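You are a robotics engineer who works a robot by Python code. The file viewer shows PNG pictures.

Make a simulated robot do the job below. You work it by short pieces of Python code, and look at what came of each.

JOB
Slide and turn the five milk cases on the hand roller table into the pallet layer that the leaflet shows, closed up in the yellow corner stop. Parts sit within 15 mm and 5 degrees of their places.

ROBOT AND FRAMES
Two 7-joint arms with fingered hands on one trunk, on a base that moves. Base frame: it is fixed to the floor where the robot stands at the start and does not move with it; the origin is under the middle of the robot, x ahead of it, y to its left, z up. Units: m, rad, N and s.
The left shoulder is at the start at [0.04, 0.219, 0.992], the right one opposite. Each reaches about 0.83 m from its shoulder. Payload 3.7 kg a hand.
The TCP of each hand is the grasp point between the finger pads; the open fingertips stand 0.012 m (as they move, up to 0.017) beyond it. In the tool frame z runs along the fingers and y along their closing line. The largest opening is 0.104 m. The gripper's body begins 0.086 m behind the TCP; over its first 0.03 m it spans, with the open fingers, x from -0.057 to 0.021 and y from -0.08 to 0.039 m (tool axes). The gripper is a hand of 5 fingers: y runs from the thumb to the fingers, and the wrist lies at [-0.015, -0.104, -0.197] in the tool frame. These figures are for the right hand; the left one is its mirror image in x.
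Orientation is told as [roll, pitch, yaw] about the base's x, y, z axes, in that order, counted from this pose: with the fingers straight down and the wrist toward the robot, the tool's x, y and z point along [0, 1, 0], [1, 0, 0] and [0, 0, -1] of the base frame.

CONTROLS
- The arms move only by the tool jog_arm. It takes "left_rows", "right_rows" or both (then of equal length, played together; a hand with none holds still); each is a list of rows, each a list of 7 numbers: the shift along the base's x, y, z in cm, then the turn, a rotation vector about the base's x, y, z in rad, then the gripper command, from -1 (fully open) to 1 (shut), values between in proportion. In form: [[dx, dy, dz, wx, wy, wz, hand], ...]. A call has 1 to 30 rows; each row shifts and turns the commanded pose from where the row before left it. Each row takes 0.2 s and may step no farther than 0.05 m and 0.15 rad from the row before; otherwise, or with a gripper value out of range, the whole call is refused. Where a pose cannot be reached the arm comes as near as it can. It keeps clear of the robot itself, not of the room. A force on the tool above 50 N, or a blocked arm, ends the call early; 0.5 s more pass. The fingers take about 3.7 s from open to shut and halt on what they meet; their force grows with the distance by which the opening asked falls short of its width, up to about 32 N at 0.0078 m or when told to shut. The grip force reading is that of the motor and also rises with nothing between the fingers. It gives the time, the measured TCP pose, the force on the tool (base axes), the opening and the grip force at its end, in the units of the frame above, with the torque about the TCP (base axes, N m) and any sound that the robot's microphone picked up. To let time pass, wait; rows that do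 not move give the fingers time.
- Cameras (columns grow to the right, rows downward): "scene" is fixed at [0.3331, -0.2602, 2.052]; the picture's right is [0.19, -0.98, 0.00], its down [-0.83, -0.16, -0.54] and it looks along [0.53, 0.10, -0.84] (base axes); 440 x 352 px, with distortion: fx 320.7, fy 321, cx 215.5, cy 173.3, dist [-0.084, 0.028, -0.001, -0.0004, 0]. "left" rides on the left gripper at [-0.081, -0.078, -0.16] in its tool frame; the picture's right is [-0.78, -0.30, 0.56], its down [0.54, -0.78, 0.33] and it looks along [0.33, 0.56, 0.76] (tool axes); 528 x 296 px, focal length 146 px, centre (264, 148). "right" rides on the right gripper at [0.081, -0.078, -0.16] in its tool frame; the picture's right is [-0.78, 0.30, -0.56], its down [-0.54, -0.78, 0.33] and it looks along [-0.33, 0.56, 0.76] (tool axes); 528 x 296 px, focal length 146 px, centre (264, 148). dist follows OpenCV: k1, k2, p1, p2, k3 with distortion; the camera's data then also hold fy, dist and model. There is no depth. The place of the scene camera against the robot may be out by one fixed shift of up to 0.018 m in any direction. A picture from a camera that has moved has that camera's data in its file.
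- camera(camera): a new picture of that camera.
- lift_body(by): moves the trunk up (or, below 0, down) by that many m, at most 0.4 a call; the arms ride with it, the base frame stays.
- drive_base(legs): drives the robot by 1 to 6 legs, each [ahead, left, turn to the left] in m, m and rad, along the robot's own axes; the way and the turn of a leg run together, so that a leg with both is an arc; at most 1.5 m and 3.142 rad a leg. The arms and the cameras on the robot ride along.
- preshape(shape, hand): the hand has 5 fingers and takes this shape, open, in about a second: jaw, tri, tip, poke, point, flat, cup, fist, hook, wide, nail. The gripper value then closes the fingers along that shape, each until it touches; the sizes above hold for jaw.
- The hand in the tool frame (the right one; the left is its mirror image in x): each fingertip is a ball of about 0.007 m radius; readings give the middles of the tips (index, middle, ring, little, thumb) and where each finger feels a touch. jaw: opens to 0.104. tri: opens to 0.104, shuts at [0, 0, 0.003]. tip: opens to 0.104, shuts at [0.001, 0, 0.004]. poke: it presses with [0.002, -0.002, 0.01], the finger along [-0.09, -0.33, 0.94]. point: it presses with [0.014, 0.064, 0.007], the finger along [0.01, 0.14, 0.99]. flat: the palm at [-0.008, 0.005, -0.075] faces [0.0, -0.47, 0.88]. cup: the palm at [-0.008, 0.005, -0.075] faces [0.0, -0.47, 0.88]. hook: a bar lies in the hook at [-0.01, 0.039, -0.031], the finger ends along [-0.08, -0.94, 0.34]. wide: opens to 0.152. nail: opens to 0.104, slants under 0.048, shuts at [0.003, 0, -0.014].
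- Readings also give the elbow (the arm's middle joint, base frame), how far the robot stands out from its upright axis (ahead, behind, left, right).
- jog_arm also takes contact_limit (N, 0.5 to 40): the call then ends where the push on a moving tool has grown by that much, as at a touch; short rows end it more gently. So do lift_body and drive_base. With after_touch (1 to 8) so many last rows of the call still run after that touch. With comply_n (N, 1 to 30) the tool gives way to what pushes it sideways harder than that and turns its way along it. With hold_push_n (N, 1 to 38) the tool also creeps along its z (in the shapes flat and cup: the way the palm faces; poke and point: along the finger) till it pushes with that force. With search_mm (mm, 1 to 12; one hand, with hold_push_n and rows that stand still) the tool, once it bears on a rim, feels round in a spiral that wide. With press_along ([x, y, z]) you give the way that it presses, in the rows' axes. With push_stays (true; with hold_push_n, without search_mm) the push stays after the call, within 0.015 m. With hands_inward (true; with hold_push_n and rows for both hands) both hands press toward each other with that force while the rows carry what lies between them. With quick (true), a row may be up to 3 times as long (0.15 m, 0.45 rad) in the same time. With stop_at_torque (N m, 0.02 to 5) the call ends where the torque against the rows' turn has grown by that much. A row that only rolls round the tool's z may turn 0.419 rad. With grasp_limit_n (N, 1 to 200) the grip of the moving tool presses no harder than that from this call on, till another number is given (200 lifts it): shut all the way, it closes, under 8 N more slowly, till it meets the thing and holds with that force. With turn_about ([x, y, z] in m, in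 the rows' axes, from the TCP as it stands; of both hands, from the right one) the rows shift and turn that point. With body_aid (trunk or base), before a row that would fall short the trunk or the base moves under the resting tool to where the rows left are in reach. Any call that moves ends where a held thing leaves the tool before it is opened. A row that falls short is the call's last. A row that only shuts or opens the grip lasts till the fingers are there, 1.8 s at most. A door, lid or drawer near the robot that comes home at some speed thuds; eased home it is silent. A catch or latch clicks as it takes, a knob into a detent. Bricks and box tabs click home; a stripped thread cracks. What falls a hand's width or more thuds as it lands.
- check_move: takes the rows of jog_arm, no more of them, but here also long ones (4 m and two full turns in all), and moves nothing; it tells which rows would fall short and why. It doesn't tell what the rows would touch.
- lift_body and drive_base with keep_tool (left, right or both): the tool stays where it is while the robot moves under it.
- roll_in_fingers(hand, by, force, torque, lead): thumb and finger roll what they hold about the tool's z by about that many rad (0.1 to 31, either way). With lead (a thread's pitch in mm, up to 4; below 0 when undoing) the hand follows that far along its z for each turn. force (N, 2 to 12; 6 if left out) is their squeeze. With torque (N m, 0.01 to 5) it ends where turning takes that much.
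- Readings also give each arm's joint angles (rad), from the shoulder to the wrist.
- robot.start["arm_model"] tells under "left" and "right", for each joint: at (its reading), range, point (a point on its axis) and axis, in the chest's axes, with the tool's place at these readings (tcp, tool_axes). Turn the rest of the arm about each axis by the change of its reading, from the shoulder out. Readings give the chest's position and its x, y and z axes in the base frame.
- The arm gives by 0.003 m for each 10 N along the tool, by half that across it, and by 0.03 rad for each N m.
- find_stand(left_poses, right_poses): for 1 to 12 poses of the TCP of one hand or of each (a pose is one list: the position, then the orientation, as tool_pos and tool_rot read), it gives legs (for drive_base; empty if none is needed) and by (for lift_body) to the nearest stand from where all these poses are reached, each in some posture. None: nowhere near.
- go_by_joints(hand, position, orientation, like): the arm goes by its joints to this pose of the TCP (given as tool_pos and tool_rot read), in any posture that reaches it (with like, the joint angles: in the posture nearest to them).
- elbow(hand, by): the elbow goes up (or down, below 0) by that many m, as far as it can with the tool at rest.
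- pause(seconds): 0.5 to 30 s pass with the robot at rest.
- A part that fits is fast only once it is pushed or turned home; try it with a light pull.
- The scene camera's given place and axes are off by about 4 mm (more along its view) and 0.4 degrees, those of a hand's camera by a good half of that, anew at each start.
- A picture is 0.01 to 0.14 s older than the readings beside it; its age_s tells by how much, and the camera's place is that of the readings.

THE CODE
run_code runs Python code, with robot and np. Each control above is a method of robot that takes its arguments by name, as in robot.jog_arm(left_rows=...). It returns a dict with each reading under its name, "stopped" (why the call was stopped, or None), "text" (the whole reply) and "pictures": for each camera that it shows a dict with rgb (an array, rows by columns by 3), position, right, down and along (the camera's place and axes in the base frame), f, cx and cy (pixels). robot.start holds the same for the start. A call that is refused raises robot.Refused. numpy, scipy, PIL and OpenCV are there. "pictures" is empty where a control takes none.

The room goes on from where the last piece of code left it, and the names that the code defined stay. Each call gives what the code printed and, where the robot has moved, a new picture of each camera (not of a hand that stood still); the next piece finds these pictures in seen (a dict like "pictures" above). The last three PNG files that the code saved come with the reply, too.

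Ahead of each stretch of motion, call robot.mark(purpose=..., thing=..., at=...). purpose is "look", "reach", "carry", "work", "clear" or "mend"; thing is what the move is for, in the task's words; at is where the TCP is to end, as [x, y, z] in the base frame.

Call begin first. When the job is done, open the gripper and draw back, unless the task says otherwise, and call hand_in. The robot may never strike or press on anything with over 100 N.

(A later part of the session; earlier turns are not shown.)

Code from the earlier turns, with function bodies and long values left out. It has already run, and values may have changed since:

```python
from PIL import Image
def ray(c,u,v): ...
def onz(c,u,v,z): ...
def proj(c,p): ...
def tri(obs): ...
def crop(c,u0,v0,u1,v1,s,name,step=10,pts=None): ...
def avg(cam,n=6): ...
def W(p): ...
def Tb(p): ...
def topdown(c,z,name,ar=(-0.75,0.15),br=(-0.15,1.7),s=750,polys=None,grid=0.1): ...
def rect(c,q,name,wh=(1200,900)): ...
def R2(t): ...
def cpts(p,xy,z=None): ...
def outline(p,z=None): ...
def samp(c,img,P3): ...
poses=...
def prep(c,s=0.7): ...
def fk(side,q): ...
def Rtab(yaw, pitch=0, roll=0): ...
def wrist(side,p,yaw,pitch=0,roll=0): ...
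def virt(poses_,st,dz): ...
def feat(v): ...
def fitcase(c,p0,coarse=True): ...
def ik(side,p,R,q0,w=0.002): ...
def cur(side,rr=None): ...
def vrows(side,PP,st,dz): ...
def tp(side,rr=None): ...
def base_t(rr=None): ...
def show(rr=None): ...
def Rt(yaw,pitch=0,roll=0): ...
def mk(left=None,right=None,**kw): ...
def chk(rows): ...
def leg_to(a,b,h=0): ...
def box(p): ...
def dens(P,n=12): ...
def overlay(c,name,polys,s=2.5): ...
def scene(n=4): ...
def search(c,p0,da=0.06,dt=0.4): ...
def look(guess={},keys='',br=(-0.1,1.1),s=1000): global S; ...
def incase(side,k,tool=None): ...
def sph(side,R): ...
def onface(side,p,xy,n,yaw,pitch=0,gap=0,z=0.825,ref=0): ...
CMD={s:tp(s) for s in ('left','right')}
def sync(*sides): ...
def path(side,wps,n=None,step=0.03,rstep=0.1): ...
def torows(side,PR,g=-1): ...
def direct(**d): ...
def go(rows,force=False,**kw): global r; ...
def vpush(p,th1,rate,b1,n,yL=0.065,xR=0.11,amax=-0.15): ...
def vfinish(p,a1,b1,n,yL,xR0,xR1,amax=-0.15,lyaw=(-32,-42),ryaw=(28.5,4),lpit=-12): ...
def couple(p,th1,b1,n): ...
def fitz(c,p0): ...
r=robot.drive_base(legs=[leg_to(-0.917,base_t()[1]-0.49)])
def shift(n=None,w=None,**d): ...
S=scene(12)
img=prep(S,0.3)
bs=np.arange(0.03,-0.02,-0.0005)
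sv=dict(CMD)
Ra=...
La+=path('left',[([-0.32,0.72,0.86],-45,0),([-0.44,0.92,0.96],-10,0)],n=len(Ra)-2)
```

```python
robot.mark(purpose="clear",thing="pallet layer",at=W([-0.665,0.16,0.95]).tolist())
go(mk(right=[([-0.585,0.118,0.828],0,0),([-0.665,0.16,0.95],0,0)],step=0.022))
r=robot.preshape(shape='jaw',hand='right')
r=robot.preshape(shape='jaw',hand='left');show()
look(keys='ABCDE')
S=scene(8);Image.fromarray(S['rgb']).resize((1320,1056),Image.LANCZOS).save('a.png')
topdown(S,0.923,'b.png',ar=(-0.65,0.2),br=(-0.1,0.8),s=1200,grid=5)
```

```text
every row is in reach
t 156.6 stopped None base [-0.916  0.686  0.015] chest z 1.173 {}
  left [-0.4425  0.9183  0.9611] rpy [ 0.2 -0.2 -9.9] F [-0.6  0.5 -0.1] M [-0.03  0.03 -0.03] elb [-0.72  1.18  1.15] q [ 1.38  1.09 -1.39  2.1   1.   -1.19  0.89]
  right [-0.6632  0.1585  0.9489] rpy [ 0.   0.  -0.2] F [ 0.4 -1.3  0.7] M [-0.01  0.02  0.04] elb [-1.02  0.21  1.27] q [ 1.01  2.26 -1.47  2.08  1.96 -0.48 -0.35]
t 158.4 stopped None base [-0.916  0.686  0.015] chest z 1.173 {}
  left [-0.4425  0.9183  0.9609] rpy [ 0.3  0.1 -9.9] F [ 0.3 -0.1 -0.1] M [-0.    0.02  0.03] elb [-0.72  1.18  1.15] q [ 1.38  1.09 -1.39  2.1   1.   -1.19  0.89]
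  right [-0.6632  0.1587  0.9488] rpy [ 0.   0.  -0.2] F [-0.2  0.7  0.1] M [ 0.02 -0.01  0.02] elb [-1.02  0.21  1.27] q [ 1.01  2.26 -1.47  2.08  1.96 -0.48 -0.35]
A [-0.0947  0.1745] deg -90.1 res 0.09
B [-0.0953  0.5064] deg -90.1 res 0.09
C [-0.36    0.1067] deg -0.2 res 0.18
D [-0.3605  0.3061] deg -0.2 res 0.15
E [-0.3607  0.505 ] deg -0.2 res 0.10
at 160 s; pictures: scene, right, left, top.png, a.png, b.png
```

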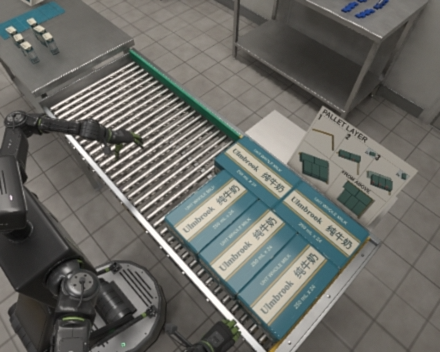

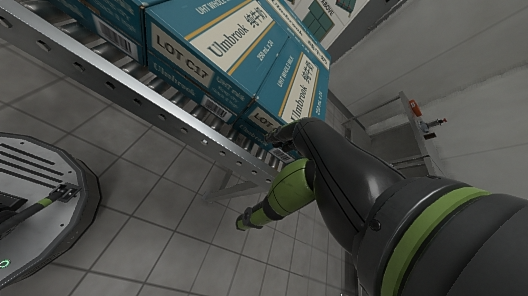

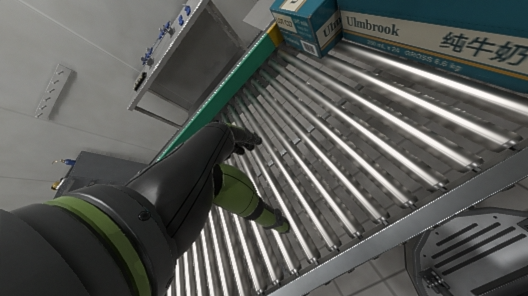

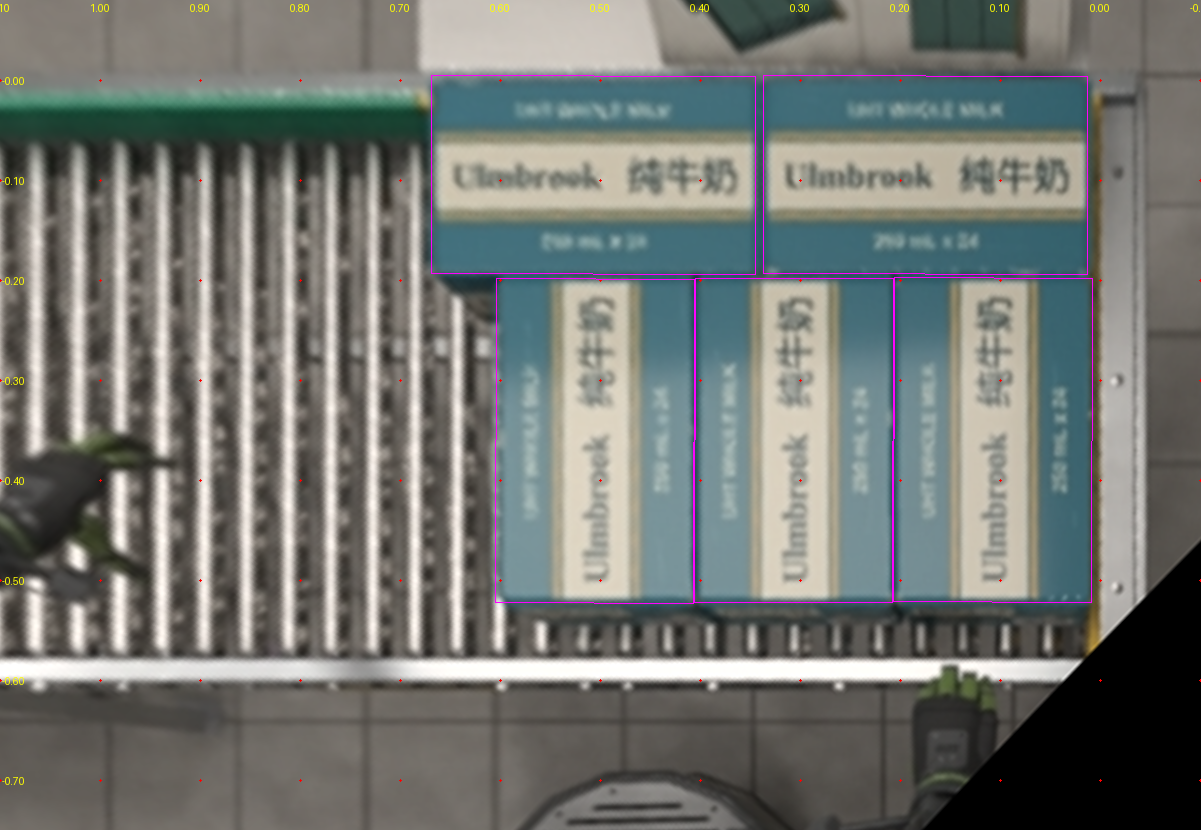

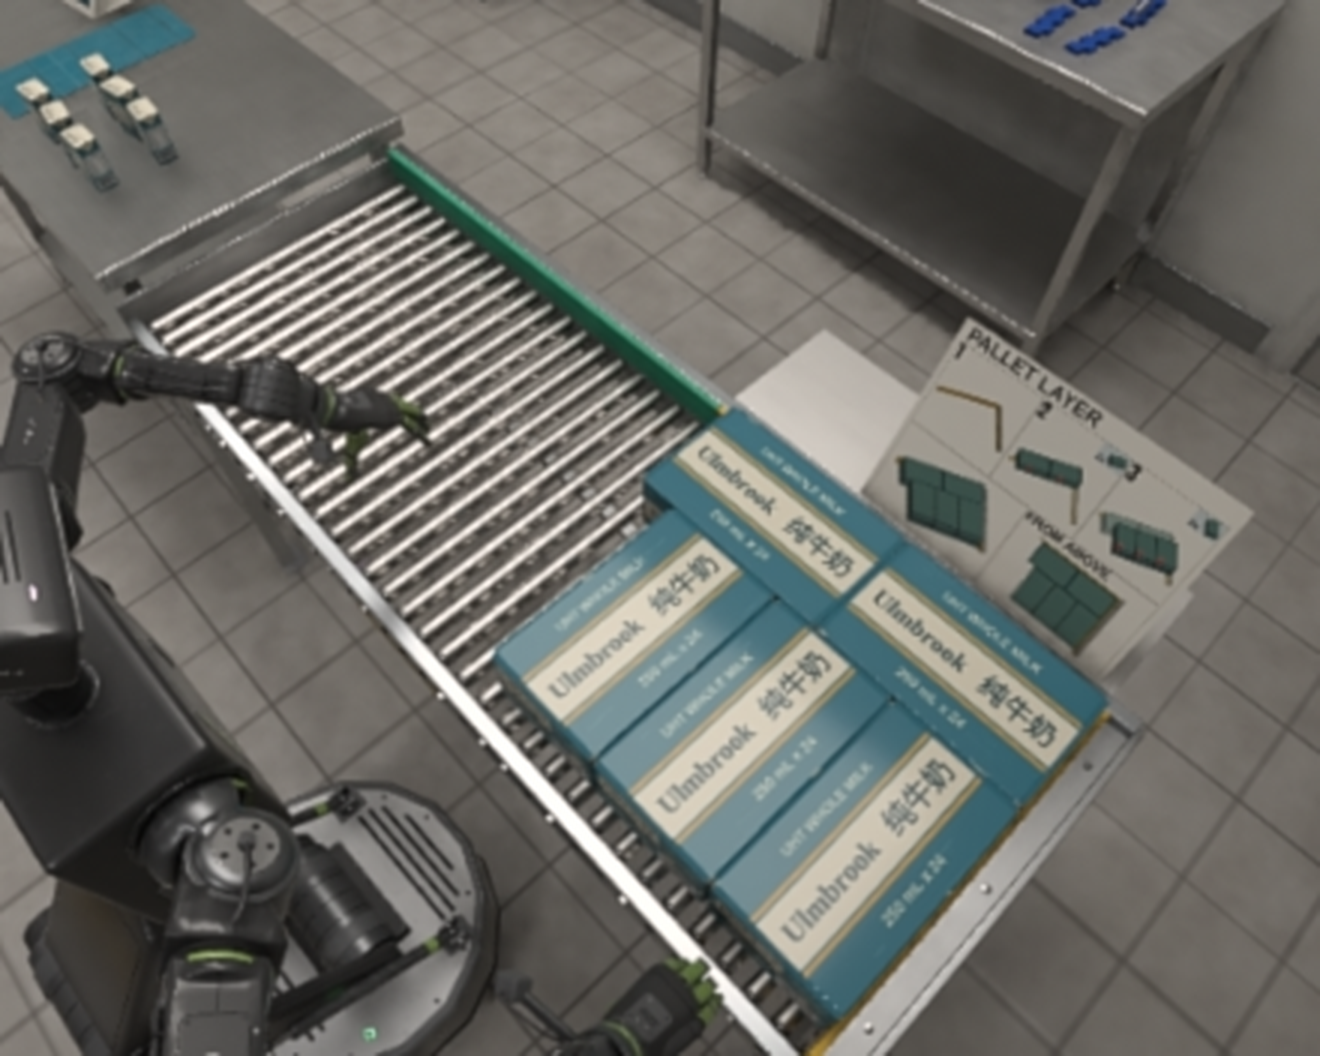

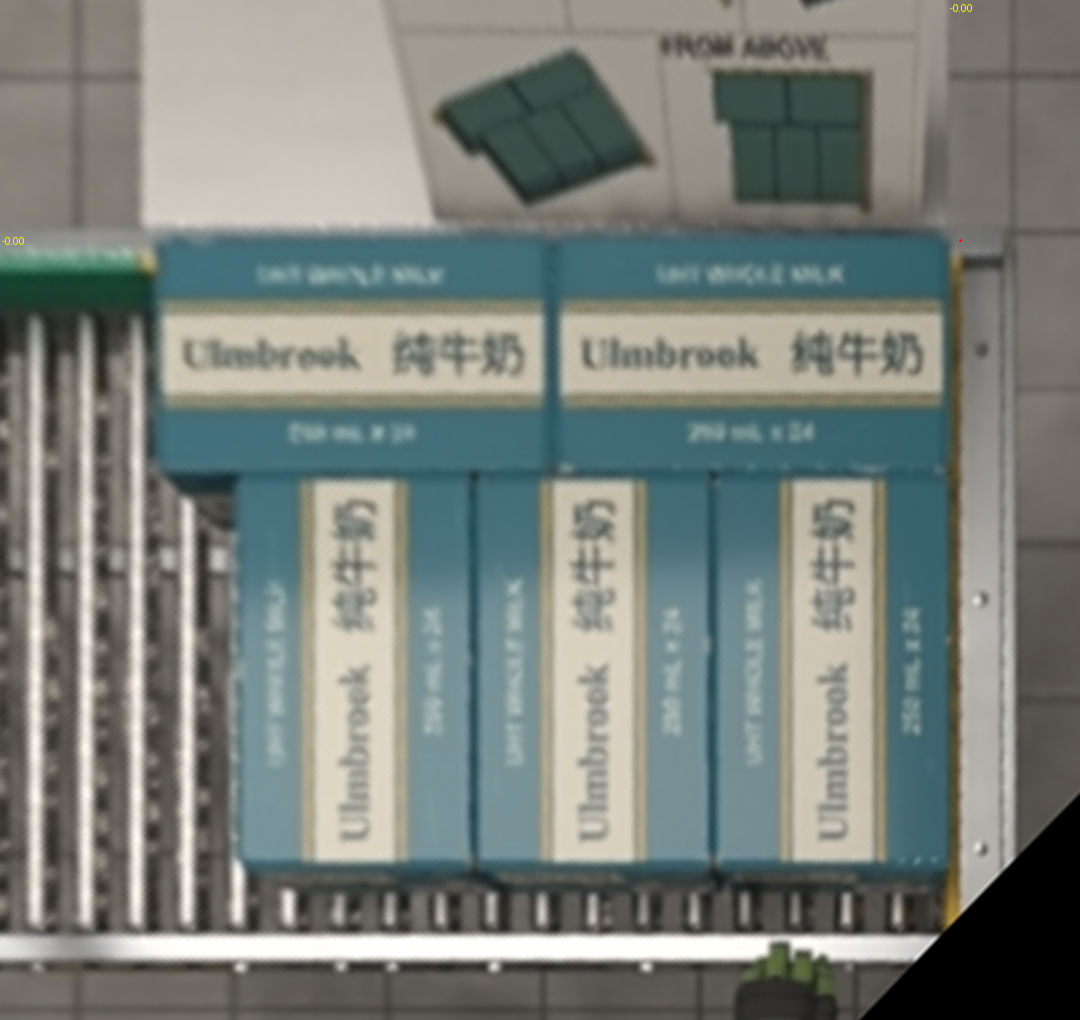

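Request:
hand_in()

```text
Handed in.
```

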